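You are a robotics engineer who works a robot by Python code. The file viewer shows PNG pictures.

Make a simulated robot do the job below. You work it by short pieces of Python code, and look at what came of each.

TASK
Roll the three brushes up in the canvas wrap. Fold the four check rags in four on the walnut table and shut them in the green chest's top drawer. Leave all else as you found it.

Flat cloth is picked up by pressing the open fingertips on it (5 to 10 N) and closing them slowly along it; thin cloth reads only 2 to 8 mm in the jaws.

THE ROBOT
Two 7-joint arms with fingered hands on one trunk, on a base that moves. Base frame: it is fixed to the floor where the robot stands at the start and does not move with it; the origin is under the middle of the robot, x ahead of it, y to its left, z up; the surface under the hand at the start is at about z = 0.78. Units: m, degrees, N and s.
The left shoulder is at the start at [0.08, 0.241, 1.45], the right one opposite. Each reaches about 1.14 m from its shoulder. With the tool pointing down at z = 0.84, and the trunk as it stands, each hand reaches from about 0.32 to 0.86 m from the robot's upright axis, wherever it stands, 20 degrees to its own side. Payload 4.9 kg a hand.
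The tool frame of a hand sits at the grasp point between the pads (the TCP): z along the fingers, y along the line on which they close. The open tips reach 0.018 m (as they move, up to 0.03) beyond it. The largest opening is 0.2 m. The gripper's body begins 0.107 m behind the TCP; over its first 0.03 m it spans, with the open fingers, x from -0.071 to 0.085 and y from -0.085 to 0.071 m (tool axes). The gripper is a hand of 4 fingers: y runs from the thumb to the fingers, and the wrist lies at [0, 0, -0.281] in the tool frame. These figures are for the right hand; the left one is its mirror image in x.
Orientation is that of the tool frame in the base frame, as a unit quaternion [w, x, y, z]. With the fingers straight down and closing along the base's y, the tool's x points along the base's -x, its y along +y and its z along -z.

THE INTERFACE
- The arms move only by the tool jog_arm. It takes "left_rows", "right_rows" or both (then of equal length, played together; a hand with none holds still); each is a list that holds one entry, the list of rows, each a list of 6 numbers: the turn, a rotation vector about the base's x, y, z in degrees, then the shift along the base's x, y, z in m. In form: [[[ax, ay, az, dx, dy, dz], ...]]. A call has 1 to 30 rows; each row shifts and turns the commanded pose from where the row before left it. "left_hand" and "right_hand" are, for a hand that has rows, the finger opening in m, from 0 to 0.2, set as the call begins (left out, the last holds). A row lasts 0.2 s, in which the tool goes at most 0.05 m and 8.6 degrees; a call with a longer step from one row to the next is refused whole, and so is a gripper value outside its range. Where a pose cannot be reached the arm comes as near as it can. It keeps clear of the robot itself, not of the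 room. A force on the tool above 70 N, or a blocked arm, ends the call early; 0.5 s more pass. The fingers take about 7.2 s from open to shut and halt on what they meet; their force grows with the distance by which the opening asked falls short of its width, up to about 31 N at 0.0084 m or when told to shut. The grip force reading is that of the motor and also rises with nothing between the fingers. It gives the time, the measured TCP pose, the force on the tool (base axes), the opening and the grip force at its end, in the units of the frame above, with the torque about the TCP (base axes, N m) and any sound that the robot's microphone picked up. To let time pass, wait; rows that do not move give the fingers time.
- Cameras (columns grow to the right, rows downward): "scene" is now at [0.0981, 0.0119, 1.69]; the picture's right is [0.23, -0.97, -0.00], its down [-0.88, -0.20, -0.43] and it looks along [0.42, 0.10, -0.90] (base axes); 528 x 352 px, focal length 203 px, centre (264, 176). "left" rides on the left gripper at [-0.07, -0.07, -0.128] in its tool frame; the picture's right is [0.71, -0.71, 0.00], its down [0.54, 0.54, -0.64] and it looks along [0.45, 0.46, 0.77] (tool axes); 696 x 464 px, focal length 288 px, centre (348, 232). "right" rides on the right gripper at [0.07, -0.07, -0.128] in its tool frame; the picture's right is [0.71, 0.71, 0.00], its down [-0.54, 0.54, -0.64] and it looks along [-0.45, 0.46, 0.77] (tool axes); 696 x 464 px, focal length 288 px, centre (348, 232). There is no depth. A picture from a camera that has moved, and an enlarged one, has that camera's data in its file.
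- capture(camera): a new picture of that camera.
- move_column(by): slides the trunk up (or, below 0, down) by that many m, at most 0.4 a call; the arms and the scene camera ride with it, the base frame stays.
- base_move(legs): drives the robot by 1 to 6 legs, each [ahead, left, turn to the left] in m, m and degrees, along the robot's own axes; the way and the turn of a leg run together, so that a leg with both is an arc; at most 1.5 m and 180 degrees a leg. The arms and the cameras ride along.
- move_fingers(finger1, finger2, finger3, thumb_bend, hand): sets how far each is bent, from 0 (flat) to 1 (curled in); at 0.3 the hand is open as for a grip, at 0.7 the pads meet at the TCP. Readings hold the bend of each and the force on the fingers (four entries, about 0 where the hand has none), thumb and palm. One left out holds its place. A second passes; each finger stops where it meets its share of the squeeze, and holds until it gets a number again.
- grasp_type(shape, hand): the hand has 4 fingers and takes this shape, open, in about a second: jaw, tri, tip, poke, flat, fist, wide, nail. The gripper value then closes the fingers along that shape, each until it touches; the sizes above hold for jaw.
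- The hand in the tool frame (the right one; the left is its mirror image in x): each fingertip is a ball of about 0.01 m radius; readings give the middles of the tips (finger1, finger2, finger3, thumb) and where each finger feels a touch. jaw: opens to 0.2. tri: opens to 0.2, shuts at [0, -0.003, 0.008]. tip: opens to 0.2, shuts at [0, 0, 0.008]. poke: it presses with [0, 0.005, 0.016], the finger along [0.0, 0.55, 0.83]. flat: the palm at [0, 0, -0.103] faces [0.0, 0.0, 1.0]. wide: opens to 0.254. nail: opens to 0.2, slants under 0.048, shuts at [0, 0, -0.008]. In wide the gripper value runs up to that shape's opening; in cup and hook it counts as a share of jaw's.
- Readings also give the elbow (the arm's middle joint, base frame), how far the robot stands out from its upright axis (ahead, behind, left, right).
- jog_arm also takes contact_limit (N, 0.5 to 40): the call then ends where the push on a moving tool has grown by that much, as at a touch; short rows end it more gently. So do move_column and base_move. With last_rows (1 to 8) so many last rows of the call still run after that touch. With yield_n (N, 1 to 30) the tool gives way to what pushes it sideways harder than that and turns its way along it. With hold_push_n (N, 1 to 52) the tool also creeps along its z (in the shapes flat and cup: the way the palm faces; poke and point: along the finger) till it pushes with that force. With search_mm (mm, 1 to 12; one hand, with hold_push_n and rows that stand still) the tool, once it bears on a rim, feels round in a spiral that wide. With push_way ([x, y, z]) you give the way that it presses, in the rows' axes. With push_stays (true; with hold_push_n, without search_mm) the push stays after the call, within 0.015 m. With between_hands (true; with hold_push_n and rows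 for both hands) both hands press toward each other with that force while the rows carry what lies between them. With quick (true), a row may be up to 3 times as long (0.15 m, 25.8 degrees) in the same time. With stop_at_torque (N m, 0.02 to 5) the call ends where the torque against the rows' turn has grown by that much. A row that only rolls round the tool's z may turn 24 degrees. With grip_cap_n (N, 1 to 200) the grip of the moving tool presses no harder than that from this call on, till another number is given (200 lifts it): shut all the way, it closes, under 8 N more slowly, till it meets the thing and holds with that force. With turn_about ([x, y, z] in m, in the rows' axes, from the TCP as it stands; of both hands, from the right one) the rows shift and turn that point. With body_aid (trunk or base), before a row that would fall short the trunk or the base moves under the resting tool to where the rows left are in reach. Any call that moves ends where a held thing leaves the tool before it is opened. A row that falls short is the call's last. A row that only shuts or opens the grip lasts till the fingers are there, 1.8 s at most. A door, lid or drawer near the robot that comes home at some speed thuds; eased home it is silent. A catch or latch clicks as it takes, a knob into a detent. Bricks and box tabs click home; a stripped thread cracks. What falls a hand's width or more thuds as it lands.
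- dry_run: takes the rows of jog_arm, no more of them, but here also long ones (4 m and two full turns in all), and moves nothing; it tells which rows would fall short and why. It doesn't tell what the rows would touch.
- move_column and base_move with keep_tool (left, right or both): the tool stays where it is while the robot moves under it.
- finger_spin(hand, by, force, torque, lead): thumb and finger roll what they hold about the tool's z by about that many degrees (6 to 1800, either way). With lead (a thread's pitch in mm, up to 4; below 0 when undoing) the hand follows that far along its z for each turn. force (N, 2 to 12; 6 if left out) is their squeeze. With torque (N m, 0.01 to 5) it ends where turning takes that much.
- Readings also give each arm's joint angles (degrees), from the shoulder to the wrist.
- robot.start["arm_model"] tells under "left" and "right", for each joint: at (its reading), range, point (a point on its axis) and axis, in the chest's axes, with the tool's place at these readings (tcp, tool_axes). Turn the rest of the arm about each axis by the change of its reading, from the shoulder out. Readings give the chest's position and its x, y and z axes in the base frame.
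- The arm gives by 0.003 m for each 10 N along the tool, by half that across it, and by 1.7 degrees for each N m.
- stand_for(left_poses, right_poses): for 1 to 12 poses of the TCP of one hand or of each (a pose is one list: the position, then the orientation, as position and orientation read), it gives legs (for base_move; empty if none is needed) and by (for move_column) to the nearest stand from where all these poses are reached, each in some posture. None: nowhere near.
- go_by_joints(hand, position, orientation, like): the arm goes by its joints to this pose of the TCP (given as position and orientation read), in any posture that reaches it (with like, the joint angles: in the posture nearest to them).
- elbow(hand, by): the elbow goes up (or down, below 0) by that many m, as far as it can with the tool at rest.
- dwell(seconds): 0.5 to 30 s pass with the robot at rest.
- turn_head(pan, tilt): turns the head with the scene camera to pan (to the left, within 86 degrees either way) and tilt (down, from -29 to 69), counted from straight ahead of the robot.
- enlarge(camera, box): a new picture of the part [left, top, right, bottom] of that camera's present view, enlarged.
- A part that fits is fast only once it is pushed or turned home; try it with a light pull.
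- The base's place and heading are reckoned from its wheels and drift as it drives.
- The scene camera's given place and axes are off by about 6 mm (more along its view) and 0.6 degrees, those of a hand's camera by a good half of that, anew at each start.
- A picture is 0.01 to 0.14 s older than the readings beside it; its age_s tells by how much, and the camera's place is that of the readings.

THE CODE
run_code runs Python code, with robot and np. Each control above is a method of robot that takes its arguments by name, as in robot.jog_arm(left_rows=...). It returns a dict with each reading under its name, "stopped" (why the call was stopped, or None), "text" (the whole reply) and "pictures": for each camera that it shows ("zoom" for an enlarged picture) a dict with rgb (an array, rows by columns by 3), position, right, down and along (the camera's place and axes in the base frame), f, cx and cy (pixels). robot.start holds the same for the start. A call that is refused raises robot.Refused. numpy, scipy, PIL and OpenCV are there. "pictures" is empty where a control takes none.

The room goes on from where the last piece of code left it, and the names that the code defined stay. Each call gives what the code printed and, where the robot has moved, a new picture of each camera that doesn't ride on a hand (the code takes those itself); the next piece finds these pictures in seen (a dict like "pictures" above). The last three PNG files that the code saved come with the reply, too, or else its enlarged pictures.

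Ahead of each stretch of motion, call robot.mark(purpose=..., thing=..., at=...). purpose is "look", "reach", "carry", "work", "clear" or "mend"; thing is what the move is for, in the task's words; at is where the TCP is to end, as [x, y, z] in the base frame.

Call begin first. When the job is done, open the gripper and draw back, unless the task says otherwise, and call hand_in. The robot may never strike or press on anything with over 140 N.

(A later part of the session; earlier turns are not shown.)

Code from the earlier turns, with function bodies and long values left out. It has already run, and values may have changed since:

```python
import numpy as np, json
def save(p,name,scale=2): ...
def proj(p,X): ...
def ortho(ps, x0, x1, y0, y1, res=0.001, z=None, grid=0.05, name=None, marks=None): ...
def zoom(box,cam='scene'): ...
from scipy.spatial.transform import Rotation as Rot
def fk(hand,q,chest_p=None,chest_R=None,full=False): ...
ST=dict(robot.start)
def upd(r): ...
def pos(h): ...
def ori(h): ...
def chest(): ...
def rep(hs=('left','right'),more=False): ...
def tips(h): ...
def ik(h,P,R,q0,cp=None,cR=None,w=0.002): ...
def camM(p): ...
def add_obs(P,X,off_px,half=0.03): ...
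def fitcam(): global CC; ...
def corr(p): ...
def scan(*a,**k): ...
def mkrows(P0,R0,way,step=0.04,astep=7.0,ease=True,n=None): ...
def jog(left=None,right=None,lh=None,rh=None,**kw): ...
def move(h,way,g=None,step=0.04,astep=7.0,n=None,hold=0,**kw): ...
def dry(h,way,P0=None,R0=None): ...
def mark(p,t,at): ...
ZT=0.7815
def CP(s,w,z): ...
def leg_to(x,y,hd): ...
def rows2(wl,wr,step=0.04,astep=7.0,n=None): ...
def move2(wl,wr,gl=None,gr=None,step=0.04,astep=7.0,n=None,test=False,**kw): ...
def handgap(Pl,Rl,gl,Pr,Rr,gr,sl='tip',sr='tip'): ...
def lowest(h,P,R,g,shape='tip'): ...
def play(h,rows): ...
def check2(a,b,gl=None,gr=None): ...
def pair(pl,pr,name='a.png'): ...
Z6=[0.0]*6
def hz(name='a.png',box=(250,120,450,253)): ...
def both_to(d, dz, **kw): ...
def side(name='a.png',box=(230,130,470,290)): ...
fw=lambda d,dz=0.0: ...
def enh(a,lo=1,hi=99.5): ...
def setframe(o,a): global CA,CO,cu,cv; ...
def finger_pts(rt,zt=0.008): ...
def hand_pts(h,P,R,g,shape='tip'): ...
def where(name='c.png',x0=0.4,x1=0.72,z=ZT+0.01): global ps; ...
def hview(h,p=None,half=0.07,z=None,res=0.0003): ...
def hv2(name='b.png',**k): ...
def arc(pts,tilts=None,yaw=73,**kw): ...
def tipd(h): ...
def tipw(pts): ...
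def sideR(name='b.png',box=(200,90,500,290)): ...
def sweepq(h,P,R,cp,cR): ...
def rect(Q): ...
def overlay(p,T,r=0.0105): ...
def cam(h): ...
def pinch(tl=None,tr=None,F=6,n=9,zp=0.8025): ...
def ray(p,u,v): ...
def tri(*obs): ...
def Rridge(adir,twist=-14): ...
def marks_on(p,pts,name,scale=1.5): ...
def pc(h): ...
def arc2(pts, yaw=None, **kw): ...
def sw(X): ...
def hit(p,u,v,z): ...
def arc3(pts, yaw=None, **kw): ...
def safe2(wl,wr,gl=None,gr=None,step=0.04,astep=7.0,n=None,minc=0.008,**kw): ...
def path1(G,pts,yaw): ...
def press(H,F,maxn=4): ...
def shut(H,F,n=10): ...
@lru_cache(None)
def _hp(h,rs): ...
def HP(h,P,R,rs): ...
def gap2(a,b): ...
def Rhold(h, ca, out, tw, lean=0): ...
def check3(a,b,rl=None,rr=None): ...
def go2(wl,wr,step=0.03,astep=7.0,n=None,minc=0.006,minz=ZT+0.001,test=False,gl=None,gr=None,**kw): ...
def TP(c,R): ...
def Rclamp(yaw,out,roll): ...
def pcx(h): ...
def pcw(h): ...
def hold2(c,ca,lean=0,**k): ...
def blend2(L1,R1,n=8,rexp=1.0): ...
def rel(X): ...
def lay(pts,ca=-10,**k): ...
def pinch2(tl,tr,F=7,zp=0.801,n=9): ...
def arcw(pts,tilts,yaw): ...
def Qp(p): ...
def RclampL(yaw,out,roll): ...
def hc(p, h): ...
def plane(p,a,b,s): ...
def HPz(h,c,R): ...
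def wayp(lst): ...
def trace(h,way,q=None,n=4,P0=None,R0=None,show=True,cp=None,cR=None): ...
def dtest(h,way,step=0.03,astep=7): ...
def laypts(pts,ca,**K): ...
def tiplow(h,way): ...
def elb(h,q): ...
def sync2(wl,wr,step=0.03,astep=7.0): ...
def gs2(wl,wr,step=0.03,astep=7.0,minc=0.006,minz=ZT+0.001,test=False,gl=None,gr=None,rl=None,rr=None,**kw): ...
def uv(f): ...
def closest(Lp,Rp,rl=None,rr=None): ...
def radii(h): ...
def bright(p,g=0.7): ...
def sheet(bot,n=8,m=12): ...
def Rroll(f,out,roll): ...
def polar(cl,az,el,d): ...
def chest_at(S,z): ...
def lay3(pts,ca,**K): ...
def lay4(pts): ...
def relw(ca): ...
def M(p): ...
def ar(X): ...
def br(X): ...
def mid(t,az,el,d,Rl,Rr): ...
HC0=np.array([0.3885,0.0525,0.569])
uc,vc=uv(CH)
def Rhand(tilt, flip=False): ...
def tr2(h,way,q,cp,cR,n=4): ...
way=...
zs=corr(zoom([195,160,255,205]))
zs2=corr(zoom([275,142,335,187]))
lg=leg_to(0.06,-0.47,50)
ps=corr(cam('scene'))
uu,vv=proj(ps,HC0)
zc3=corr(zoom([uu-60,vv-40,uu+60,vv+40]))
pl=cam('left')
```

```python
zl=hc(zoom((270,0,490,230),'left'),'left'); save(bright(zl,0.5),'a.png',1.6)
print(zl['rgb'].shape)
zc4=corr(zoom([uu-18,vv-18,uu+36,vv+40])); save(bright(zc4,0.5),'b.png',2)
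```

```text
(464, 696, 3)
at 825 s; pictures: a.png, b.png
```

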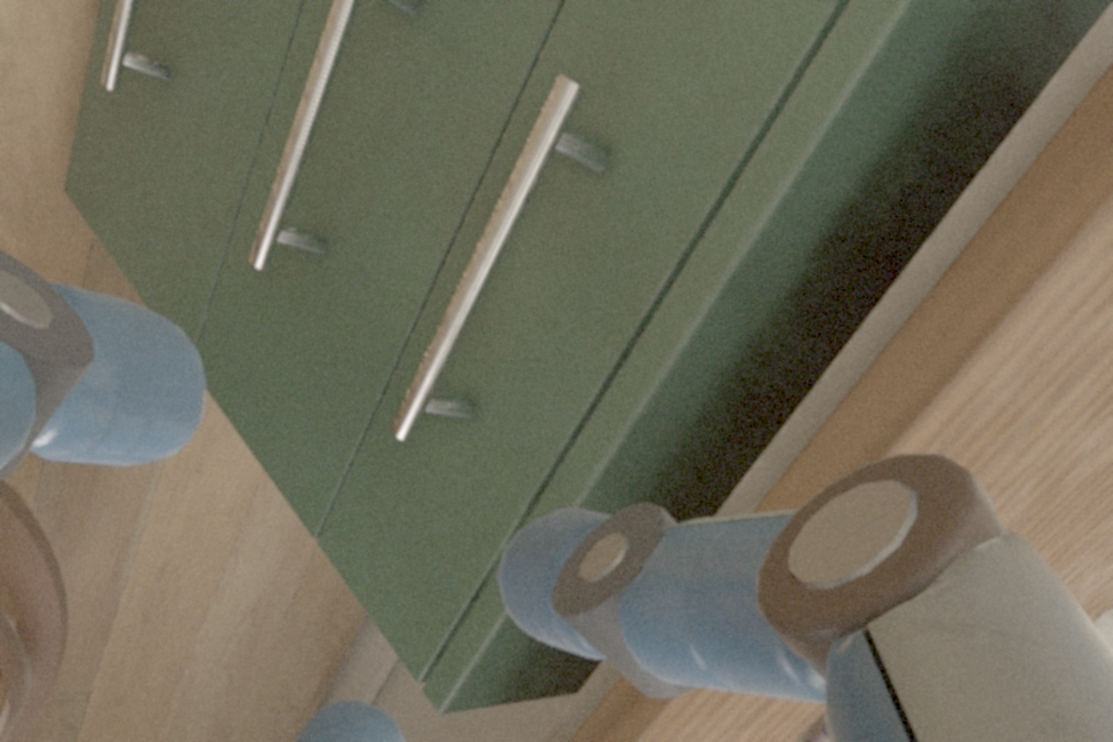

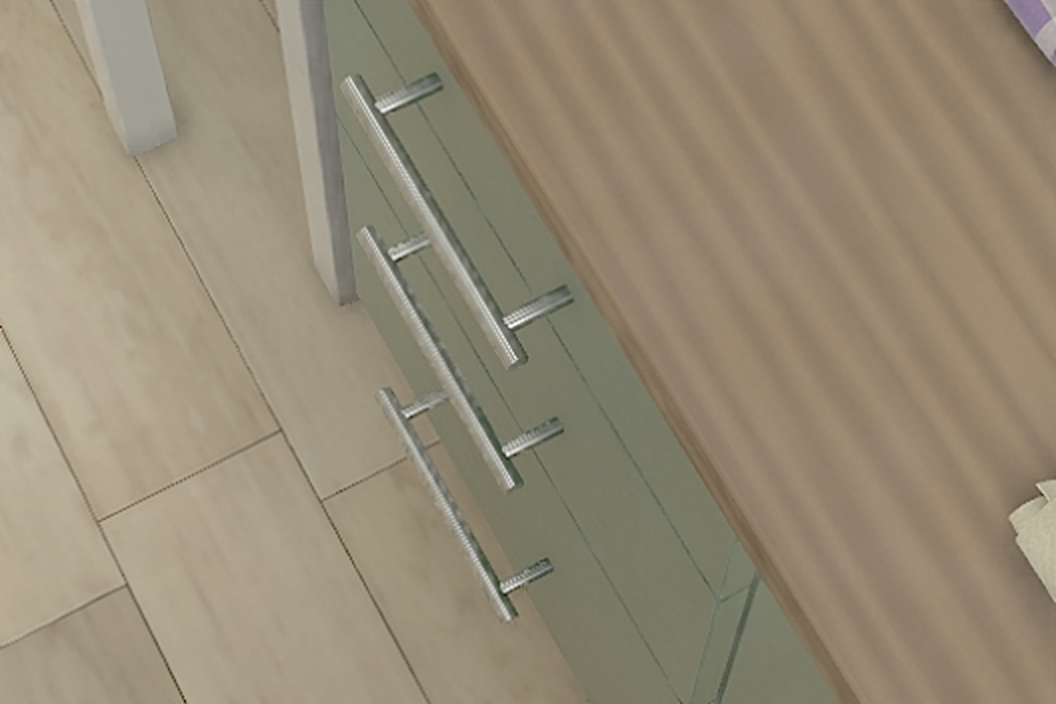

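```python
G={}
for nm,a,b in (('L',(349,79),(568,80)),('R',(517,362),(399,436)),('postL',(439,79),(606,163)),('postR',(570,293),(473,410)),('botR',(721,600),(318,540)),('2R',(513,486),(257,267))):
    X=tri((zc4,a[0]/2,a[1]/2),(zl,b[0]/1.6,b[1]/1.6)); G[nm]=X[0]; print(nm,X)
d=G['L']-G['R']; print('bar angle',np.degrees(np.arctan2(d[1],d[0]))-90,np.linalg.norm(d))
HC1=(G['L']+G['R'])/2; CH=-5.6; uc,vc=uv(CH); print(HC1,[(k,np.round([(X-HC1)@uc,(X-HC1)@vc,X[2]],4)) for k,X in G.items()])
fr=((G['postL']+G['postR'])/2-HC1)@uc
def onfront(p,u,v):
    o,d=ray(p,u,v); t=(fr-(o-HC1)@uc)/(d@uc); X=o+d*t; return np.round([(X-HC1)@uc,(X-HC1)@vc,X[2]],4)
for nm,b in (('drawer top R',(421,681)),('drawer bot R',(318,540)),('chest top R',(443,712)),('drawer top mid',(700,235)),('chest top mid',(760,235)),('drawer bot mid',(480,190))): print(nm,onfront(zl,b[0]/1.6,b[1]/1.6))
# table edge
for nm,b in (('tabletop edge',(1000,335)),('table underside edge',(950,280)),('apron low',(930,245))):
    o,d=ray(zl,b[0]/1.6,b[1]/1.6)
    print(nm,[np.round([((o+d*(z-o[2])/d[2])-HC1)@uc,z],3).tolist() for z in (0.7815,0.755,0.74,0.72,0.70)])
```

```text
L (array([0.4006, 0.1332, 0.5698]), [0.0023, 0.0023])
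R (array([ 0.3805, -0.0345,  0.5726]), [0.0018, 0.0018])
postL (array([0.4364, 0.1079, 0.5731]), [0.0006, 0.0006])
postR (array([ 0.4218, -0.0195,  0.5723]), [0.0003, 0.0003])
botR (array([ 0.4059, -0.1621,  0.5069]), [0.0008, 0.0008])
2R (array([ 0.3788, -0.0345,  0.412 ]), [0.0027, 0.0027])
bar angle -6.8346899223469535 0.1689234737980486
[0.39055 0.04935 0.5712 ] [('L', array([0.0018, 0.0844, 0.5698])), ('R', array([-0.0018, -0.0844,  0.5726])), ('postL', array([0.0399, 0.0627, 0.5731])), ('postR', array([ 0.0378, -0.0655,  0.5723])), ('botR', array([ 0.0359, -0.2089,  0.5069])), ('2R', array([-0.0035, -0.0846,  0.412 ]))]
drawer top R [ 0.0389 -0.2105  0.634 ]
drawer bot R [ 0.0389 -0.2126  0.5028]
chest top R [ 0.0389 -0.2105  0.6594]
drawer top mid [0.0389 0.0644 0.638 ]
chest top mid [0.0389 0.0777 0.6629]
drawer bot mid [0.0389 0.0173 0.507 ]
tabletop edge [[-0.003, 0.782], [0.07, 0.755], [0.111, 0.74], [0.166, 0.72], [0.221, 0.7]]
table underside edge [[-0.058, 0.782], [0.003, 0.755], [0.037, 0.74], [0.083, 0.72], [0.128, 0.7]]
apron low [[-0.08, 0.782], [-0.024, 0.755], [0.007, 0.74], [0.049, 0.72], [0.091, 0.7]]
at 825 s; pictures: none, as the robot has not moved
```

```python
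CH=-6.0; uc,vc=uv(CH); RH=Rhand(27); zh=RH.apply([0,0,1]); print(zh,RH.apply([0,1,0]))
way=[(np.array([0.25,0.075,0.70]),Rhand(38)),(HC1-0.085*zh,RH),(HC1-0.05*zh,RH)]
print(dtest('left',way)); trace('left',way+[(HC1,RH),(HC1-0.17*uc,RH),(HC1-0.34*uc,RH)])
a=mkrows(pos('left'),ori('left'),way,0.03,7)
for P,R in play('left',a):
    H=HP('left',P,R,(0.146,0.03,0.146,0.03)); m=H[:,2]+H[:,3]>0.715
    print(np.round(((H[m,:3]-HC1)@uc+H[m,3]).max(),3) if m.any() else None,end=' ')
mark('reach','top drawer of the green chest',HC1)
if dtest('left',way)[1].startswith('every'): move('left',way,g=0.034,step=0.03)
rep('left',True)
pl=cam('left'); marks_on(bright(pl,0.6),{'h':HC1,'L':HC1+0.084*vc,'R':HC1-0.084*vc},'a.png',1.5)
```

```text
[ 0.8861255  -0.09313554 -0.4539905 ] [-0.45150349  0.04745493 -0.89100652]
(18, 'every row is in reach')
left [0.25  0.075 0.7  ] [  73.3   66.5 -141.9  100.3   18.5    1.8 -151.9] 0.0 0.0
left [0.315 0.057 0.61 ] [  69.5   48.4 -138.    76.2   15.1   19.1 -156.9] 0.0 0.0
left [0.346 0.054 0.594] [  64.9   45.3 -134.9   71.4   15.1   19.3 -156.6] 0.0 0.0
left [0.391 0.049 0.571] [  56.7   41.2 -129.4   63.3   15.4   20.6 -156.1] 0.0 0.0
left [0.221 0.067 0.571] [  75.6   49.  -144.4   69.5   13.9   29.6 -158.3] 0.0 0.0
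left [0.052 0.085 0.571] [  93.4   52.  -146.5   65.    -6.3   44.  -148.7] 0.0 0.0
-0.107 -0.107 -0.107 -0.109 -0.112 -0.115 -0.119 -0.124 -0.124 -0.117 -0.11 -0.104 -0.089 -0.08 -0.084 -0.116 -0.117 -0.107 t 829.8 stopped None base [0.0557, -0.4715, 49.8] chest z 1.3661
  left [0.3449, 0.0556, 0.5932] z [ 0.88 -0.09 -0.46] y [-0.46  0.05 -0.89] F [1.6, -0.9, -1.8] gap 0.0338 grip 0.3 ff [0.0, 0.0, 0.1, 0.0, 0.1, 0.0] q [68.9, 43.3, -132.9, 72.1, 0.0, 18.6, -145.6]
    tips [[-0.1458, 0.0007, -0.0127], [0.0012, 0.0274, 0.0084], [0.1454, -0.0012, -0.0123], [-0.0001, -0.0262, 0.0082]] bend [0.0, 0.63, 0.0, 0.63] T [-0.14, -0.28, 0.45] elbow [-0.185, 0.012, 1.021]
at 830 s; pictures: scene, a.png
```

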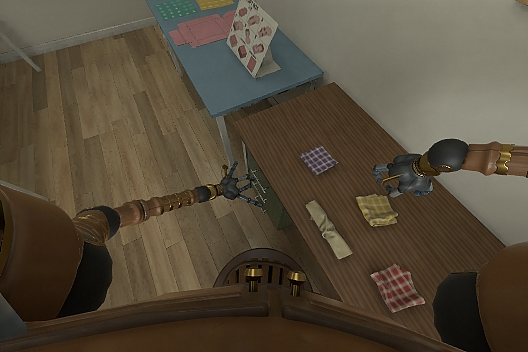

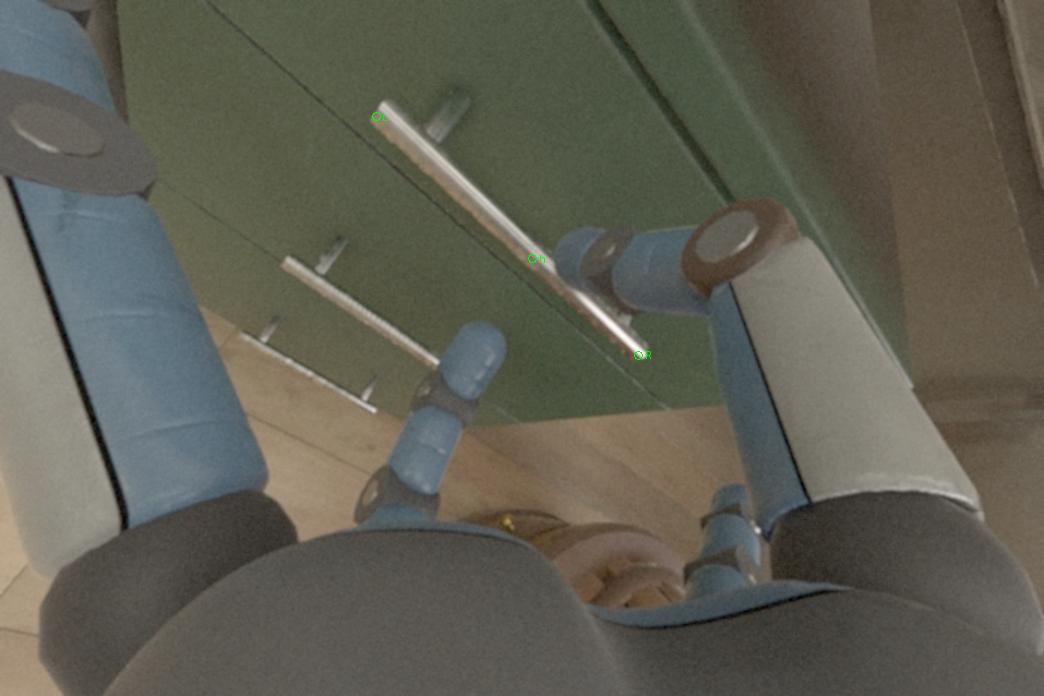

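```python
for nm,a,b,c_ in (('L',(380,110),(568,80),(349,79)),('R',(643,354),(399,436),(517,362)),('postL',(462,97),(606,163),(439,79))):
    print(nm,tri((pl,a[0]/1.5,a[1]/1.5),(zl,b[0]/1.6,b[1]/1.6)),tri((pl,a[0]/1.5,a[1]/1.5),(zl,b[0]/1.6,b[1]/1.6),(zc4,c_[0]/2,c_[1]/2)))
XL=tri((pl,380/1.5,110/1.5),(zl,568/1.6,80/1.6),(zc4,349/2,79/2))[0]; XR=tri((pl,643/1.5,354/1.5),(zl,399/1.6,436/1.6),(zc4,517/2,362/2))[0]
HC2=(XL+XR)/2; print(HC2, HC2-HC1)
```

```text
L (array([0.3983, 0.1327, 0.573 ]), [0.0024, 0.0024]) (array([0.4007, 0.133 , 0.5713]), [0.0018, 0.0032, 0.0016])
R (array([ 0.3843, -0.039 ,  0.5685]), [0.0016, 0.0016]) (array([ 0.3809, -0.0344,  0.5732]), [0.0013, 0.0025, 0.0012])
postL (array([0.4205, 0.1117, 0.5871]), [0.0002, 0.0002]) (array([0.4366, 0.1083, 0.5732]), [0.0009, 0.0011, 0.0002])
[0.3908  0.0493  0.57225] [ 2.50e-04 -5.00e-05  1.05e-03]
at 830 s; pictures: none, as the robot has not moved
```

```python
HC2=np.array([0.3905,0.0493,0.5728])
mark('reach','top drawer of the green chest',HC2+0.004*zh)
move('left',[(HC2-0.015*zh,RH),(HC2+0.004*zh,RH)],step=0.012,contact_limit=10)
rep('left')
jog(left=[Z6]*7,lh=0.0)
rep('left',True); print(tipd('left'),ST['left_finger touches'] if 'left_finger touches' in ST else [k for k in ST if 'left' in k])
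pl=cam('left'); save(bright(pl,0.6),'a.png',1.5)
```

```text
t 832.6 stopped None base [0.0557, -0.4715, 49.8] chest z 1.3661
  left [0.3941, 0.0488, 0.5711] z [ 0.89 -0.09 -0.45] y [-0.45  0.05 -0.89] F [2.2, -3.2, -1.2] gap 0.0338 grip 0.1 ff [0.0, 0.0, 0.0, 0.1, 0.0, 0.0] q [60.6, 38.3, -126.1, 63.8, -0.9, 20.0, -145.3]
t 835.3 stopped None base [0.0557, -0.4715, 49.7] chest z 1.366
  left [0.3999, 0.047, 0.569] z [ 0.89 -0.1  -0.45] y [-0.45  0.04 -0.89] F [18.6, 1.1, -3.5] gap 0.0022 grip 31.4 ff [0.0, 23.5, 0.1, 0.0, 20.8, 0.1] q [59.7, 37.8, -125.3, 63.0, -0.9, 20.3, -145.4]
    tips [[-0.1157, 0.0002, 0.0052], [-0.0008, 0.0064, 0.0046], [0.1156, 0.0003, 0.0056], [0.0004, -0.0048, 0.0042]] bend [0.26, 0.72, 0.26, 0.72] T [-0.16, -0.13, 0.24] elbow [-0.128, -0.002, 0.998]
0.0113 ['left_position', 'left_orientation', 'left_contact_force', 'left_wrist_torque', 'left_finger_gap', 'left_finger_force', 'left_shape', 'left_bend', 'left_finger forces', 'left_fingertips', 'left_joint angles', 'left_elbow', 'trunk travel left (down, up)', "left joints allow a turn about the tool's z of", 'left_touch', 'stopped in row 8 (left hand)', 'left_mean force', 'stopped in row 5 (left hand)', 'stopped in row 3 (left hand)']
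at 835 s; pictures: scene, a.png
```

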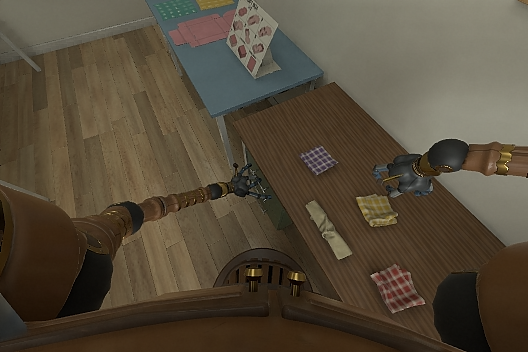

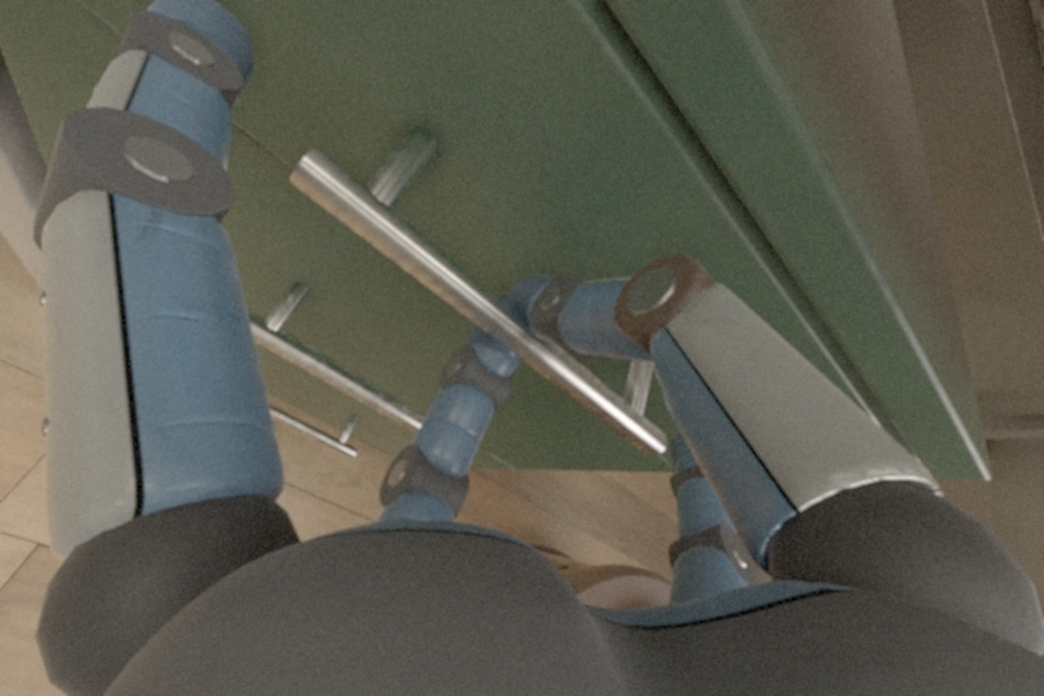

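```python
P_shut=pos('left').copy()
mark('work','top drawer of the green chest',HC2-0.3*uc)
st=[0.003,0.005,0.007,0.01,0.012,0.015,0.018,0.02,0.02,0.02,0.02,0.02,0.015,0.01,0.005]
r=jog(left=[[0,0,0,*(-uc*s)] for s in st],yield_n=8)
rep('left',True); print(sum(st),(pos('left')-HC2)@uc,(pos('left')-HC2)@vc); print(r['text'][:400])
ps=corr(cam('scene')); uu,vv=proj(ps,HC2-0.1*uc); z=corr(zoom([uu-66,vv-44,uu+66,vv+44])); save(bright(z,0.6),'b.png',2)
pl=cam('left'); save(bright(pl,0.6),'a.png',1.5)
```

```text
t 838.7 stopped None base [0.0557, -0.4715, 49.8] chest z 1.366
  left [0.1951, 0.0695, 0.5715] z [ 0.89 -0.09 -0.45] y [-0.45  0.05 -0.89] F [4.4, -0.9, -1.6] gap 0.0012 grip 30.8 ff [0.0, 0.1, 0.1, 0.0, 0.0, 0.0] q [84.6, 46.9, -141.7, 69.9, -5.3, 31.4, -146.6]
    tips [[-0.1148, 0.0, 0.0074], [-0.0036, 0.0092, 0.0078], [0.1156, 0.0003, 0.0056], [0.0, -0.002, 0.0032]] bend [0.26, 0.7, 0.26, 0.74] T [-0.01, -0.05, 0.8] elbow [-0.269, -0.018, 1.037]
0.2 -0.1964410533129672 -0.0003355194360603598
clock: 838.7
left_position: [0.1951, 0.0695, 0.5715]
left_orientation: [0.35, -0.57, 0.633, -0.389]
left_contact_force: [4.4, -0.9, -1.6]
left_wrist_torque: [-0.01, -0.05, 0.8]
left_finger_gap: 0.0012
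left_finger_force: 30.8
left_shape: tip
left_bend: [0.26, 0.7, 0.26, 0.74]
left_finger forces: [0.0, 0.1, 0.1, 0.0, 0.0, 0.0]
left_fingertips: [[-0.1148, 0.0, 0.0074], [-0.0036, 0.0092, 0.0078], [0.1
at 839 s; pictures: scene, b.png, a.png
```

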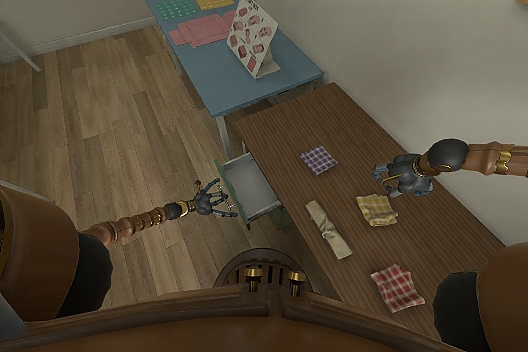

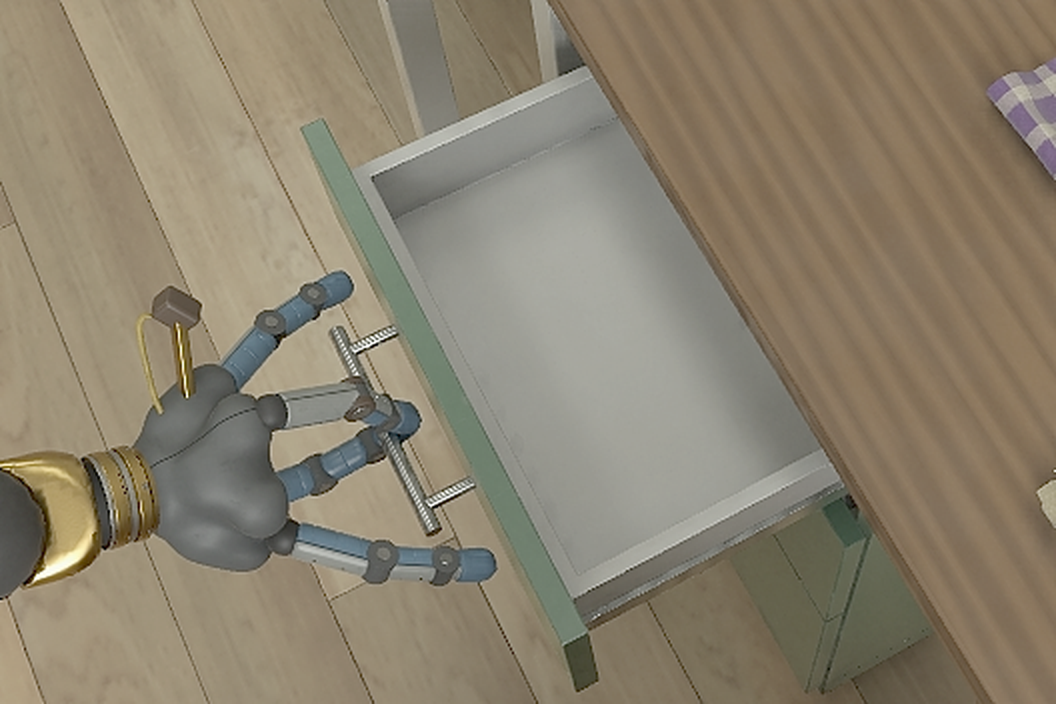

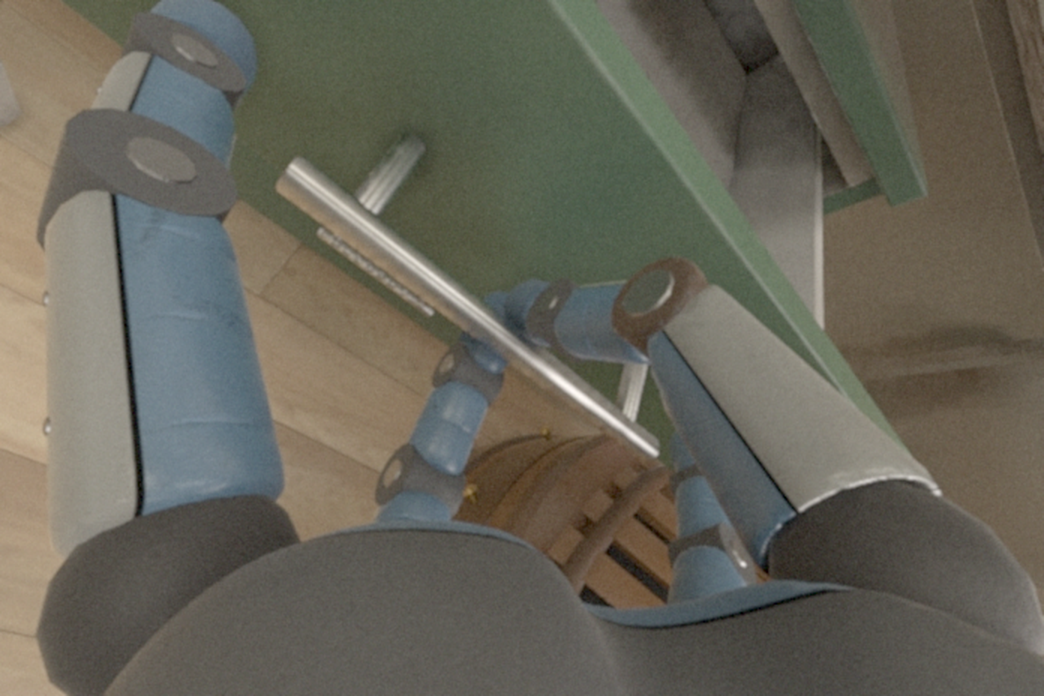

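```python
def cr_(X): return np.round([(X-HC2)@uc,(X-HC2)@vc,X[2]],3)
for nm,(u,v) in {'front top L out':(301,128),'front top L in':(323,120),'front top R out':(563,645),'front top R in':(587,630)}.items(): print(nm,cr_(hit(z,u/2,v/2,0.637)))
for zz in (0.61,0.62,0.63): print(zz,[cr_(hit(z,u/2,v/2,zz)) for u,v in ((371,177),(581,573),(592,78),(823,450),(357,167),(576,597))])
for zz in (0.52,0.53,0.54): print(zz,[cr_(hit(z,u/2,v/2,zz)) for u,v in ((392,218),(616,119))])
o,d=ray(pl,748/1.5,72/1.5)
for vv_ in (-0.16,-0.17,-0.18): t=(vv_-(o-HC2)@vc)/(d@vc); print(cr_(o+d*t))
```

```text
front top L out [-0.168  0.208  0.637]
front top L in [-0.152  0.207  0.637]
front top R out [-0.173 -0.207  0.637]
front top R in [-0.156 -0.206  0.637]
0.61 [array([-0.139,  0.164,  0.61 ]), array([-0.141, -0.165,  0.61 ]), array([0.037, 0.163, 0.61 ]), array([ 0.034, -0.169,  0.61 ]), array([-0.144,  0.177,  0.61 ]), array([-0.151, -0.177,  0.61 ])]
0.62 [array([-0.14 ,  0.158,  0.62 ]), array([-0.142, -0.168,  0.62 ]), array([0.035, 0.157, 0.62 ]), array([ 0.032, -0.172,  0.62 ]), array([-0.145,  0.171,  0.62 ]), array([-0.151, -0.18 ,  0.62 ])]
0.63 [array([-0.141,  0.152,  0.63 ]), array([-0.142, -0.171,  0.63 ]), array([0.032, 0.15 , 0.63 ]), array([ 0.029, -0.175,  0.63 ]), array([-0.146,  0.164,  0.63 ]), array([-0.152, -0.183,  0.63 ])]
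0.52 [array([-0.132,  0.18 ,  0.52 ]), array([0.059, 0.176, 0.52 ])]
0.53 [array([-0.133,  0.174,  0.53 ]), array([0.057, 0.17 , 0.53 ])]
0.54 [array([-0.134,  0.168,  0.54 ]), array([0.054, 0.164, 0.54 ])]
[ 0.278 -0.16   0.543]
[ 0.302 -0.17   0.537]
[ 0.327 -0.18   0.531]
at 839 s; pictures: none, as the robot has not moved
```

```python
st=[0.005]*26
print(robot.dry_run(left_rows=[[[0,0,0,*map(float,-uc*s)] for s in st]])['text'][:150])
mark('work','top drawer of the green chest',HC2-0.326*uc)
r=jog(left=[[0,0,0,*(-uc*s)] for s in st],contact_limit=14)
rep('left',True); print((pos('left')-HC2)@uc,(pos('left')-HC2)@vc)
ps=corr(cam('scene')); uu,vv=proj(ps,HC2-0.15*uc); z=corr(zoom([uu-66,vv-44,uu+66,vv+44])); save(bright(z,0.6),'b.png',2)
```

```text
every row is in reach
left fingertips at the last pose, as now bent (base frame): [[0.083, 0.196, 0.568], [0.068, 0.085, 0.559], [0.058, -0.033, 0.568
t 844.4 stopped None base [0.0557, -0.4715, 49.8] chest z 1.3656
  left [0.0653, 0.0829, 0.5714] z [ 0.89 -0.09 -0.45] y [-0.45  0.05 -0.89] F [5.6, -1.4, -0.4] gap 0.0012 grip 30.6 ff [0.1, 0.1, 0.0, 0.0, 0.1, 0.1] q [94.8, 50.9, -144.9, 66.0, -10.5, 43.2, -146.2]
    tips [[-0.1148, 0.0, 0.0074], [-0.0036, 0.0092, 0.0078], [0.1156, 0.0003, 0.0056], [0.0, -0.002, 0.0032]] bend [0.26, 0.7, 0.26, 0.74] T [-0.05, 0.05, 0.75] elbow [-0.326, -0.046, 1.058]
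-0.32693067673955567 -0.0005767205702669282
at 844 s; pictures: scene, b.png
```

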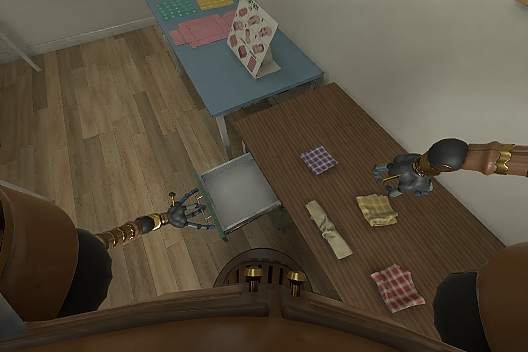

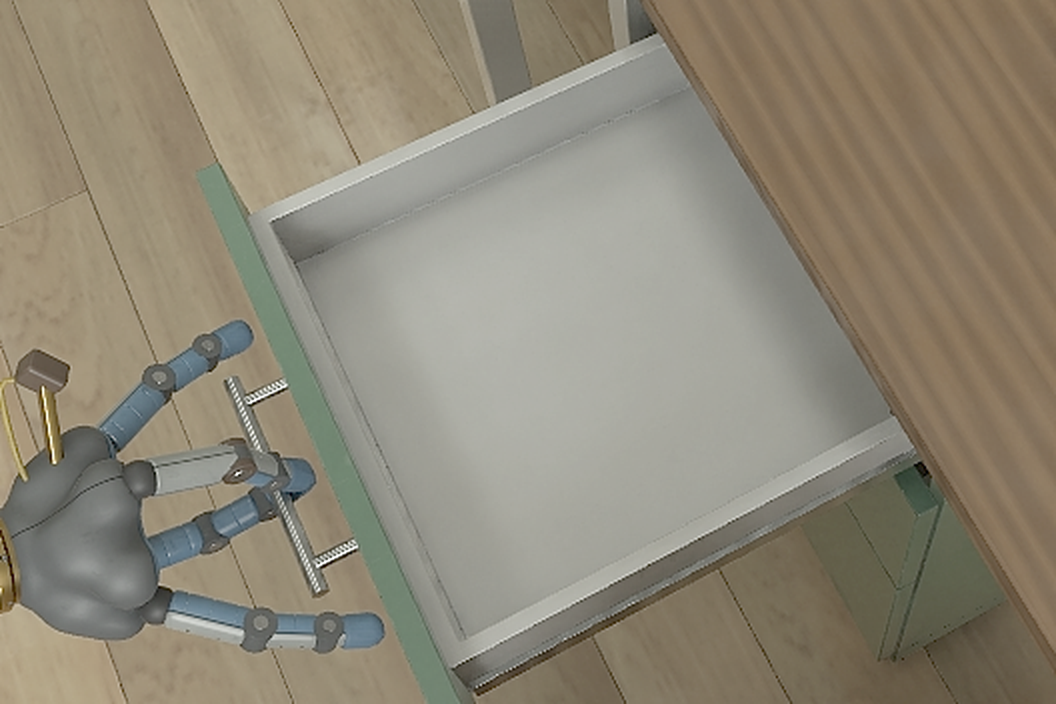

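```python
st=[0.004]*14
t=robot.dry_run(left_rows=[[[0,0,0,*map(float,-uc*s)] for s in st]])['text']; print(t[:150])
mark('work','top drawer of the green chest',HC2-0.38*uc)
if t.startswith('every'): r=jog(left=[[0,0,0,*(-uc*s)] for s in st],contact_limit=10)
rep('left',True); print((pos('left')-HC2)@uc,(pos('left')-HC2)@vc)
ps=corr(cam('scene')); uu,vv=proj(ps,HC2-0.17*uc); z=corr(zoom([uu-66,vv-44,uu+66,vv+44])); save(bright(z,0.6),'b.png',2)
```

```text
every row is in reach
left fingertips at the last pose, as now bent (base frame): [[0.027, 0.202, 0.568], [0.012, 0.091, 0.559], [0.002, -0.028, 0.568
t 847.6 stopped None base [0.0557, -0.4715, 49.8] chest z 1.3656
  left [0.0089, 0.0886, 0.5713] z [ 0.89 -0.09 -0.45] y [-0.45  0.05 -0.89] F [5.7, -2.3, -0.6] gap 0.0012 grip 31.1 ff [0.1, 0.1, 0.0, 0.0, 0.1, 0.1] q [97.5, 52.1, -145.5, 62.0, -11.3, 49.4, -147.1]
    tips [[-0.1148, 0.0, 0.0074], [-0.0036, 0.0092, 0.0078], [0.1156, 0.0003, 0.0056], [0.0, -0.002, 0.0032]] bend [0.26, 0.7, 0.26, 0.74] T [-0.01, -0.06, 0.96] elbow [-0.341, -0.055, 1.064]
-0.38361752387895187 -0.0008033510949634207
at 848 s; pictures: scene, b.png
```

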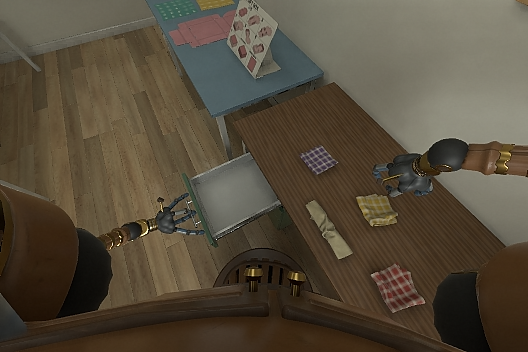

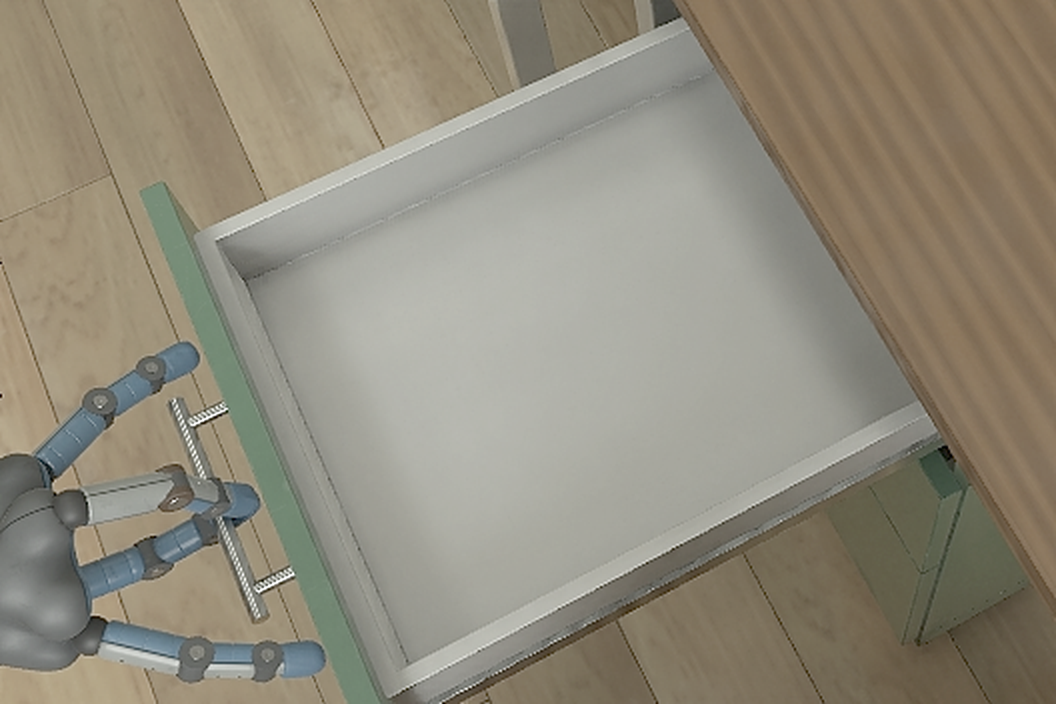

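```python
for zz in (0.61,): print(zz,[cr_(hit(z,u/2,v/2,zz)) for u,v in ((217,241),(406,665),(688,28),(919,401))])
print([cr_(hit(z,u/2,v/2,0.54)) for u,v in ((245,279),(715,71))],[cr_(hit(z,u/2,v/2,0.637)) for u,v in ((140,188),(162,181))])
P_open=pos('left').copy(); ZD=0.54
def DP(u,v,zz): return np.array([*(HC2[:2]+u*uc[:2]+v*vc[:2]),zz])
def RL(f,lean=0,out=0): return Rhold('left',f,out,0,lean)
PK={'yellow':((0.62,-0.41),-22),'purple':((0.582,-0.104),-2),'red':((0.458,-0.648),-13),'green':((0.637,-0.822),-27)}
q0=np.array([70,75,-135,100,40,-20,-120.])
for hd in (25,32,40,50):
    cp,cR=chest_at((0.056,-0.4715,hd),1.366)
    for (u0,v0) in ((-0.02,-0.08),(-0.02,0.08),(-0.16,-0.08),(-0.16,0.08)):
        ln=-38 if u0>-0.1 else -28
        way=[TP(DP(-0.15,v0,0.9),RL(CH,-10)),TP(DP(u0-0.05,v0,0.72),RL(CH,ln)),TP(DP(u0,v0,0.665),RL(CH,ln)),TP(DP(u0-0.1,v0,0.59),RL(CH,ln)),TP(DP(u0-0.14,v0,0.66),RL(CH,-25))]
        q=ik('left',*way[0],q0,cp,cR)[0]
        o,w=tr2('left',way,q,cp,cR); print(hd,u0,v0,w,o[2],o[3])
for nm,hds in (('yellow',(25,32)),('purple',(32,50)),('red',(0,10,20)),('green',(-20,-10,0))):
    for hd in hds:
        cp,cR=chest_at((0.056,-0.4715,hd),1.366); (x,y),f=PK[nm]
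        q,ep,ea=ik('left',np.array([x,y,0.8]),RL(f),q0,cp,cR); print(nm,hd,q,round(ep,3),fk('left',q,cp,cR,True)[0][3].round(2))
```

```text
0.61 [array([-0.324,  0.166,  0.61 ]), array([-0.323, -0.162,  0.61 ]), array([0.038, 0.164, 0.61 ]), array([ 0.034, -0.168,  0.61 ])]
[array([-0.325,  0.171,  0.54 ]), array([0.056, 0.163, 0.54 ])] [array([-0.353,  0.212,  0.637]), array([-0.339,  0.21 ,  0.637])]
25 -0.02 -0.08 0.044 [ 101.8   56.7 -144.7  113.6   17.1  -29.5 -157.7] [ 106.3   56.4 -146.5  105.5   29.2  -26.3 -171.5]
25 -0.02 0.08 0.005 [  85.4   70.3 -140.1   98.5   35.8  -11.1 -157.8] [  94.4   65.5 -146.5   91.1   39.5   -4.  -171.5]
25 -0.16 -0.08 0.082 [ 106.5   67.  -146.5  119.3   33.3  -36.6 -170. ] [ 106.5   65.1 -146.5  111.7   37.6  -40.7 -171.5]
25 -0.16 0.08 0.034 [  93.8   78.  -146.3  105.    46.8  -15.2 -171.2] [ 106.5   69.1 -146.5  100.5   34.   -21.7 -171.5]
32 -0.02 -0.08 0.026 [  81.4   61.3 -144.1  111.5    7.   -28.3 -136.3] [  98.8   54.8 -146.5  103.6   27.5  -23.5 -171.5]
32 -0.02 0.08 0.001 [  75.5   69.  -137.5   96.1   41.6  -12.3 -162.3] [  81.5   66.3 -146.5   88.2   44.4   -1.3 -171.5]
32 -0.16 -0.08 0.064 [ 104.1   62.5 -146.5  119.1   28.7  -38.  -171.5] [ 102.7   62.6 -146.5  111.6   33.6  -39.9 -171.5]
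32 -0.16 0.08 0.021 [  83.4   77.2 -144.5  103.5   47.7  -16.2 -169.7] [  95.7   69.1 -146.5   98.5   36.1  -19.1 -171.5]
40 -0.02 -0.08 0.003 [  66.9   62.1 -141.3  108.6    7.8  -28.  -132. ] [  90.7   53.1 -146.5  101.4   25.5  -20.2 -171.5]
40 -0.02 0.08 0.0 [  64.3   67.5 -134.2   92.5   50.5  -13.5 -170.3] [ 6.790e+01  6.650e+01 -1.455e+02  8.510e+01  4.880e+01 -1.000e-01
 -1.715e+02]
40 -0.16 -0.08 0.046 [  88.7   63.1 -145.   117.2   26.4  -36.5 -163.9] [  93.    61.5 -146.5  109.4   32.4  -36.4 -171.5]
40 -0.16 0.08 0.013 [  71.6   76.5 -142.4  100.9   51.4  -16.8 -170.6] [  82.3   69.6 -146.5   95.5   39.8  -15.7 -171.5]
50 -0.02 -0.08 0.0 [  52.8   61.2 -136.6  104.2   15.1  -27.  -137. ] [  65.2   57.7 -145.8   98.1    6.8  -17.1 -139.8]
50 -0.02 0.08 0.0 [  46.9   69.2 -133.9   86.7   57.5  -10.4 -171.2] [  50.2   67.6 -145.5   80.4   55.3    2.4 -171.3]
50 -0.16 -0.08 0.021 [  63.    69.1 -144.7  113.8   21.1  -31.6 -144.1] [  80.6   60.9 -146.5  106.3   31.4  -30.8 -171.5]
50 -0.16 0.08 0.008 [  55.    77.4 -141.7   96.4   57.   -14.8 -170.7] [  64.9   70.7 -146.5   91.2   45.7  -11.7 -171.5]
yellow 25 [  -1.8   78.6 -114.6   86.    79.4  -65.2 -134.3] 0.0 [ 0.44 -0.08  1.26]
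yellow 32 [  -9.8   77.5 -112.6   80.3   80.6  -66.1 -139.4] 0.0 [ 0.41 -0.1   1.25]
purple 32 [  21.5   81.6 -118.7   90.9   80.   -61.9 -139.9] 0.0 [0.29 0.11 1.28]
purple 50 [  -1.1   77.4 -111.9   74.6   82.9  -65.9 -152.2] 0.0 [0.24 0.05 1.25]
red 0 [  -1.3   75.1 -115.   103.1   68.7  -70.3  -81.5] 0.0 [ 0.56 -0.28  1.23]
red 10 [ -11.5   75.3 -113.4   97.2   71.4  -69.6  -87.8] 0.0 [ 0.52 -0.27  1.24]
red 20 [ -21.2   75.3 -112.    91.5   73.7  -69.2  -94.3] 0.0 [ 0.48 -0.26  1.24]
green -20 [   1.9   76.3 -110.    70.5   83.   -67.  -114.6] 0.0 [ 0.61 -0.44  1.25]
green -10 [ -12.2   74.6 -106.4   58.9   84.7  -68.3 -122.6] 0.0 [ 0.56 -0.45  1.24]
green 0 [ -27.3   73.  -102.4   44.9   86.4  -69.5 -132.3] 0.0 [ 0.5  -0.46  1.23]
at 848 s; pictures: none, as the robot has not moved
```

```python
def RL(f,lean=0,out=0): return Rhold('left',f,out,180,lean)
q0=np.array([70,75,-135,100,40,-20,60.])
for hd in (25,32,40,50):
    cp,cR=chest_at((0.056,-0.4715,hd),1.366)
    for (u0,v0) in ((-0.02,-0.08),(-0.02,0.08),(-0.16,-0.08),(-0.16,0.08)):
        ln=-38 if u0>-0.1 else -26
        way=[TP(DP(-0.15,v0,0.9),RL(CH,-10)),TP(DP(u0-0.05,v0,0.72),RL(CH,ln)),TP(DP(u0,v0,0.665),RL(CH,ln)),TP(DP(u0-0.1,v0,0.59),RL(CH,ln)),TP(DP(u0-0.12,v0,0.66),RL(CH,-20))]
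        q=ik('left',*way[0],q0,cp,cR)[0]
        o,w=tr2('left',way[1:],q,cp,cR); print(hd,u0,v0,w,o[1],o[2])
print(ST["left joints allow a turn about the tool's z of"])
```

```text
25 -0.02 -0.08 0.034 [ 101.8   56.7 -144.7  113.6   17.1  -29.5   22.3] [ 106.5   56.9 -146.5  102.2   44.1  -21.5   -8.1]
25 -0.02 0.08 0.0 [  85.4   70.3 -140.1   98.5   35.6  -11.1   22.4] [ 100.3   61.7 -141.8   89.3   87.8  -10.7  -46.6]
25 -0.16 -0.08 0.064 [ 106.5   66.6 -146.5  119.9   32.2  -39.    11. ] [ 106.5   65.6 -146.5  105.6   54.5  -34.7  -12.9]
25 -0.16 0.08 0.002 [  94.6   77.1 -144.4  105.5   49.8  -19.4    5. ] [ 106.5   69.8 -146.5   94.1   74.9  -17.3  -35. ]
32 -0.02 -0.08 0.013 [  81.4   61.3 -144.1  111.5    7.   -28.3   43.7] [ 106.5   52.1 -146.5  102.3   40.4  -22.9  -11.9]
32 -0.02 0.08 0.0 [  75.5   69.  -137.5   96.1   41.6  -12.3   17.7] [  81.4   66.3 -146.5   87.9   64.4   -1.2  -11.4]
32 -0.16 -0.08 0.039 [ 105.6   61.3 -146.4  119.6   28.7  -40.8    6.8] [ 106.5   62.2 -146.5  106.3   49.6  -34.3  -15.5]
32 -0.16 0.08 0.0 [  81.8   78.  -144.7  103.9   47.   -18.    12.9] [  95.2   69.9 -146.5   93.7   70.3  -15.8  -26.8]
40 -0.02 -0.08 0.0 [  66.9   62.1 -141.3  108.6    7.8  -28.    48. ] [  92.9   52.2 -146.5  101.4   27.9  -20.5    4.1]
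40 -0.02 0.08 0.0 [  64.3   67.5 -134.2   92.5   50.5  -13.4    9.8] [ 6.790e+01  6.650e+01 -1.456e+02  8.510e+01  4.990e+01 -1.000e-01
  7.400e+00]
40 -0.16 -0.08 0.013 [  85.3   64.4 -144.9  117.5   25.8  -38.1   20.2] [ 106.5   57.3 -146.5  107.    43.6  -35.6  -18.4]
40 -0.16 0.08 0.0 [  71.6   76.  -141.1  101.2   53.2  -20.3    7.6] [  80.8   70.5 -146.5   92.    68.7  -13.9  -19.8]
50 -0.02 -0.08 0.0 [  52.8   61.2 -136.6  104.2   15.1  -27.    43. ] [  65.2   57.7 -145.8   98.1    6.8  -17.    40.2]
50 -0.02 0.08 0.0 [  49.3   66.8 -131.    86.7   62.5  -13.5    0.2] [  60.9   59.5 -134.4   80.4   90.5  -11.7  -41.2]
50 -0.16 -0.08 0.0 [  60.2   70.3 -144.7  114.    22.2  -33.2   38. ] [  88.8   58.  -146.5  105.9   36.7  -31.8   -5.9]
50 -0.16 0.08 0.0 [  59.1   73.4 -136.2   96.6   61.7  -23.3   -0.8] [  63.1   71.5 -146.5   88.5   73.   -11.4  -17.2]
[30.0, -320.0]
at 848 s; pictures: none, as the robot has not moved
```

```python
def about_base(P,deg):
    b=np.array([*ST['robot x, y, heading'][:2],0]); return b+Rot.from_euler('z',deg,degrees=True).apply(np.array(P)-b)
hd=25; dh=ST['robot x, y, heading'][2]-hd
Pp=about_base([0.612,-0.408,0.885],dh)
way=[(P_open-0.045*zh,RH),(DP(-0.42,0.0,0.72),Rhold('left',CH,0,0,-45)),(DP(-0.29,-0.02,0.87),Rhold('left',CH,0,45,-20)),(DP(-0.05,-0.12,0.915),Rhold('left',CH,0,115,-5)),(Pp,Rhold('left',-22+dh,0,180,0))]
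a=mkrows(pos('left'),ori('left'),way,0.042,8.2); print(len(a),Pp)
t=robot.dry_run(left_rows=[[list(np.sum(a[i:i+2],0)) for i in range(0,len(a),2)]])['text']; print(t[:300])
trace('left',way)
B=HP('right',pos('right'),ori('right'),radii('right')); print(min(gap2(HP('left',P,R,(0.146,0.03,0.146,0.03)),B) for P,R in play('left',a)))
```

```text
31 [ 0.5340614  -0.18051494  0.885     ]
left hand would fall short: row 14, 15, 16 (row 14: joint 6, 7 at its end (1 is at the shoulder); short by 0.048 m and 15.0 degrees; another posture of the arm reaches the last pose; with body_aid the robot looks for a place from which the rows are in reach)
left fingertips at the last pose, as now 
left [-0.031  0.093  0.592] [  99.8   55.8 -146.4   64.1  -11.3   51.1 -146.7] 0.0 0.0
left [-0.027  0.093  0.72 ] [ 101.2   78.6 -146.5  103.7  -38.1   21.2 -110.1] 0.0 0.0
left [0.1  0.06 0.87] [  95.7   71.4 -120.3  135.1 -121.    64.    34.7] 0.0 0.0
left [ 0.328 -0.065  0.915] [  45.3   41.2  -89.2  126.9 -133.5  112.5  129.2] 0.0 0.0
left [ 0.534 -0.181  0.885] [ -25.    26.6  -16.8   92.8 -163.5  114.5  171.5] 0.033 12.3
0.09321028361201475
at 848 s; pictures: scene
```

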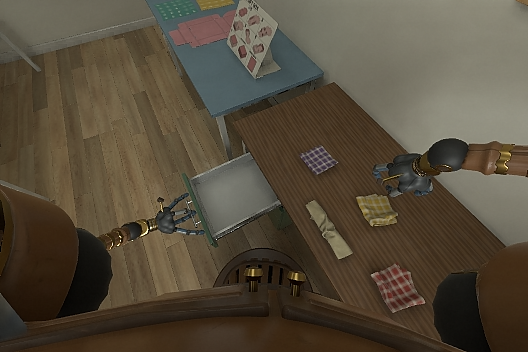

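```python
cands={
'a':[(P_open-0.045*zh,RH),(DP(-0.40,0.02,0.70),Rhold('left',CH,0,0,-58)),(DP(-0.24,0.02,0.76),Rhold('left',CH,0,20,-45)),(DP(-0.14,0.0,0.86),Rhold('left',CH,8,70,-18)),(DP(0.0,-0.12,0.91),Rhold('left',CH,4,130,-3)),(Pp,Rhold('left',-22+dh,0,180,0))],
'b':[(P_open-0.045*zh,RH),(DP(-0.41,0.04,0.70),Rhold('left',CH,10,0,-50)),(DP(-0.27,0.04,0.78),Rhold('left',CH,20,30,-30)),(DP(-0.14,0.0,0.87),Rhold('left',CH,15,80,-12)),(DP(0.0,-0.12,0.91),Rhold('left',CH,6,135,-3)),(Pp,Rhold('left',-22+dh,0,180,0))],
'c':[(P_open-0.045*zh,RH),(DP(-0.41,0.06,0.70),Rhold('left',CH,20,0,-48)),(DP(-0.28,0.06,0.80),Rhold('left',CH,30,30,-25)),(DP(-0.14,0.02,0.89),Rhold('left',CH,22,80,-10)),(DP(0.0,-0.11,0.92),Rhold('left',CH,8,135,-3)),(Pp,Rhold('left',-22+dh,0,180,0))]}
for k,way in cands.items():
    a=mkrows(pos('left'),ori('left'),way,0.042,8.2)
    t=robot.dry_run(left_rows=[[list(map(float,np.concatenate([np.degrees((Rot.from_rotvec(np.radians(a[min(i+1,len(a)-1)][:3])*(i+1<len(a)))*Rot.from_rotvec(np.radians(a[i][:3]))).as_rotvec()),np.sum(a[i:i+2],0)[3:]]))) for i in range(0,len(a),2)]])['text']; print(k,len(a),t[:200].split('\n')[0])
    trace('left',way,n=8)
```

```text
a 32 every row is in reach
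left [-0.031  0.093  0.592] [  99.8   55.7 -146.4   64.1  -11.5   51.2 -146.6] 0.0 0.0
left [-0.005  0.111  0.7  ] [  99.9   71.  -146.2   89.9  -13.    34.9 -136.3] 0.0 0.0
left [0.154 0.094 0.76 ] [ 7.680e+01  8.190e+01 -1.459e+02  1.120e+02 -2.800e+00 -1.000e-01
 -1.054e+02] 0.0 0.0
left [0.251 0.064 0.86 ] [  37.9  108.9 -146.5  119.9   80.4  -12.8  -90.9] 0.0 0.0
left [ 0.378 -0.07   0.91 ] [  20.9  102.3 -124.9  117.3   86.9  -48.8  -12.9] 0.0 0.0
left [ 0.534 -0.181  0.885] [  -3.7   94.5 -121.4   94.    92.9  -58.5   48.6] 0.0 0.0
b 32 left hand would fall short: row 13, 14, 15, 16 (row 13: joint 3, 7 at its end (1 is at the shoulder); short by 0.009 m and 3.0 degrees; another posture of the arm reaches the last pose; with body_aid 
left [-0.031  0.093  0.592] [  99.8   55.7 -146.4   64.1  -11.5   51.2 -146.6] 0.0 0.0
left [-0.013  0.132  0.7  ] [  88.9   76.2 -146.5   86.7  -17.8   38.2 -124.3] 0.0 0.0
left [0.126 0.117 0.78 ] [  61.5   93.  -146.5  102.4  -30.1   25.7  -50.3] 0.0 0.0
left [0.251 0.064 0.87 ] [  34.6  110.3 -146.5  114.3  -53.5   20.    57.8] 0.0 0.0
left [ 0.378 -0.07   0.91 ] [   5.3  117.4 -145.9  116.5  -72.6   24.6  163.1] 0.0 0.0
left [ 0.534 -0.181  0.885] [ -11.1  106.6 -146.5   85.2  -27.8   37.2  171.5] 0.0316 20.4
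c 33 left hand would fall short: row 14, 15, 16, 17 (row 14: joint 3, 7 at its end (1 is at the shoulder); short by 0.02 m and 6.0 degrees; another posture of the arm reaches the last pose; with body_aid t
left [-0.031  0.093  0.592] [  99.8   55.7 -146.4   64.1  -11.5   51.2 -146.6] 0.0 0.0
left [-0.011  0.152  0.7  ] [  79.7   76.4 -146.5   77.1  -17.4   50.  -120.2] 0.0 0.0
left [0.118 0.138 0.8  ] [  56.1   94.2 -146.5   93.1  -24.5   42.6  -50.6] 0.0 0.0
left [0.253 0.084 0.89 ] [  34.2  110.8 -146.5  106.8  -30.8   31.2   36.3] 0.0 0.0
left [ 0.379 -0.06   0.92 ] [   6.2  118.6 -146.5  115.3  -62.3   24.1  152.1] 0.0 0.0
left [ 0.534 -0.181  0.885] [ -11.1  106.6 -146.5   85.2  -27.8   37.2  171.5] 0.0316 20.4
at 848 s; pictures: scene
```

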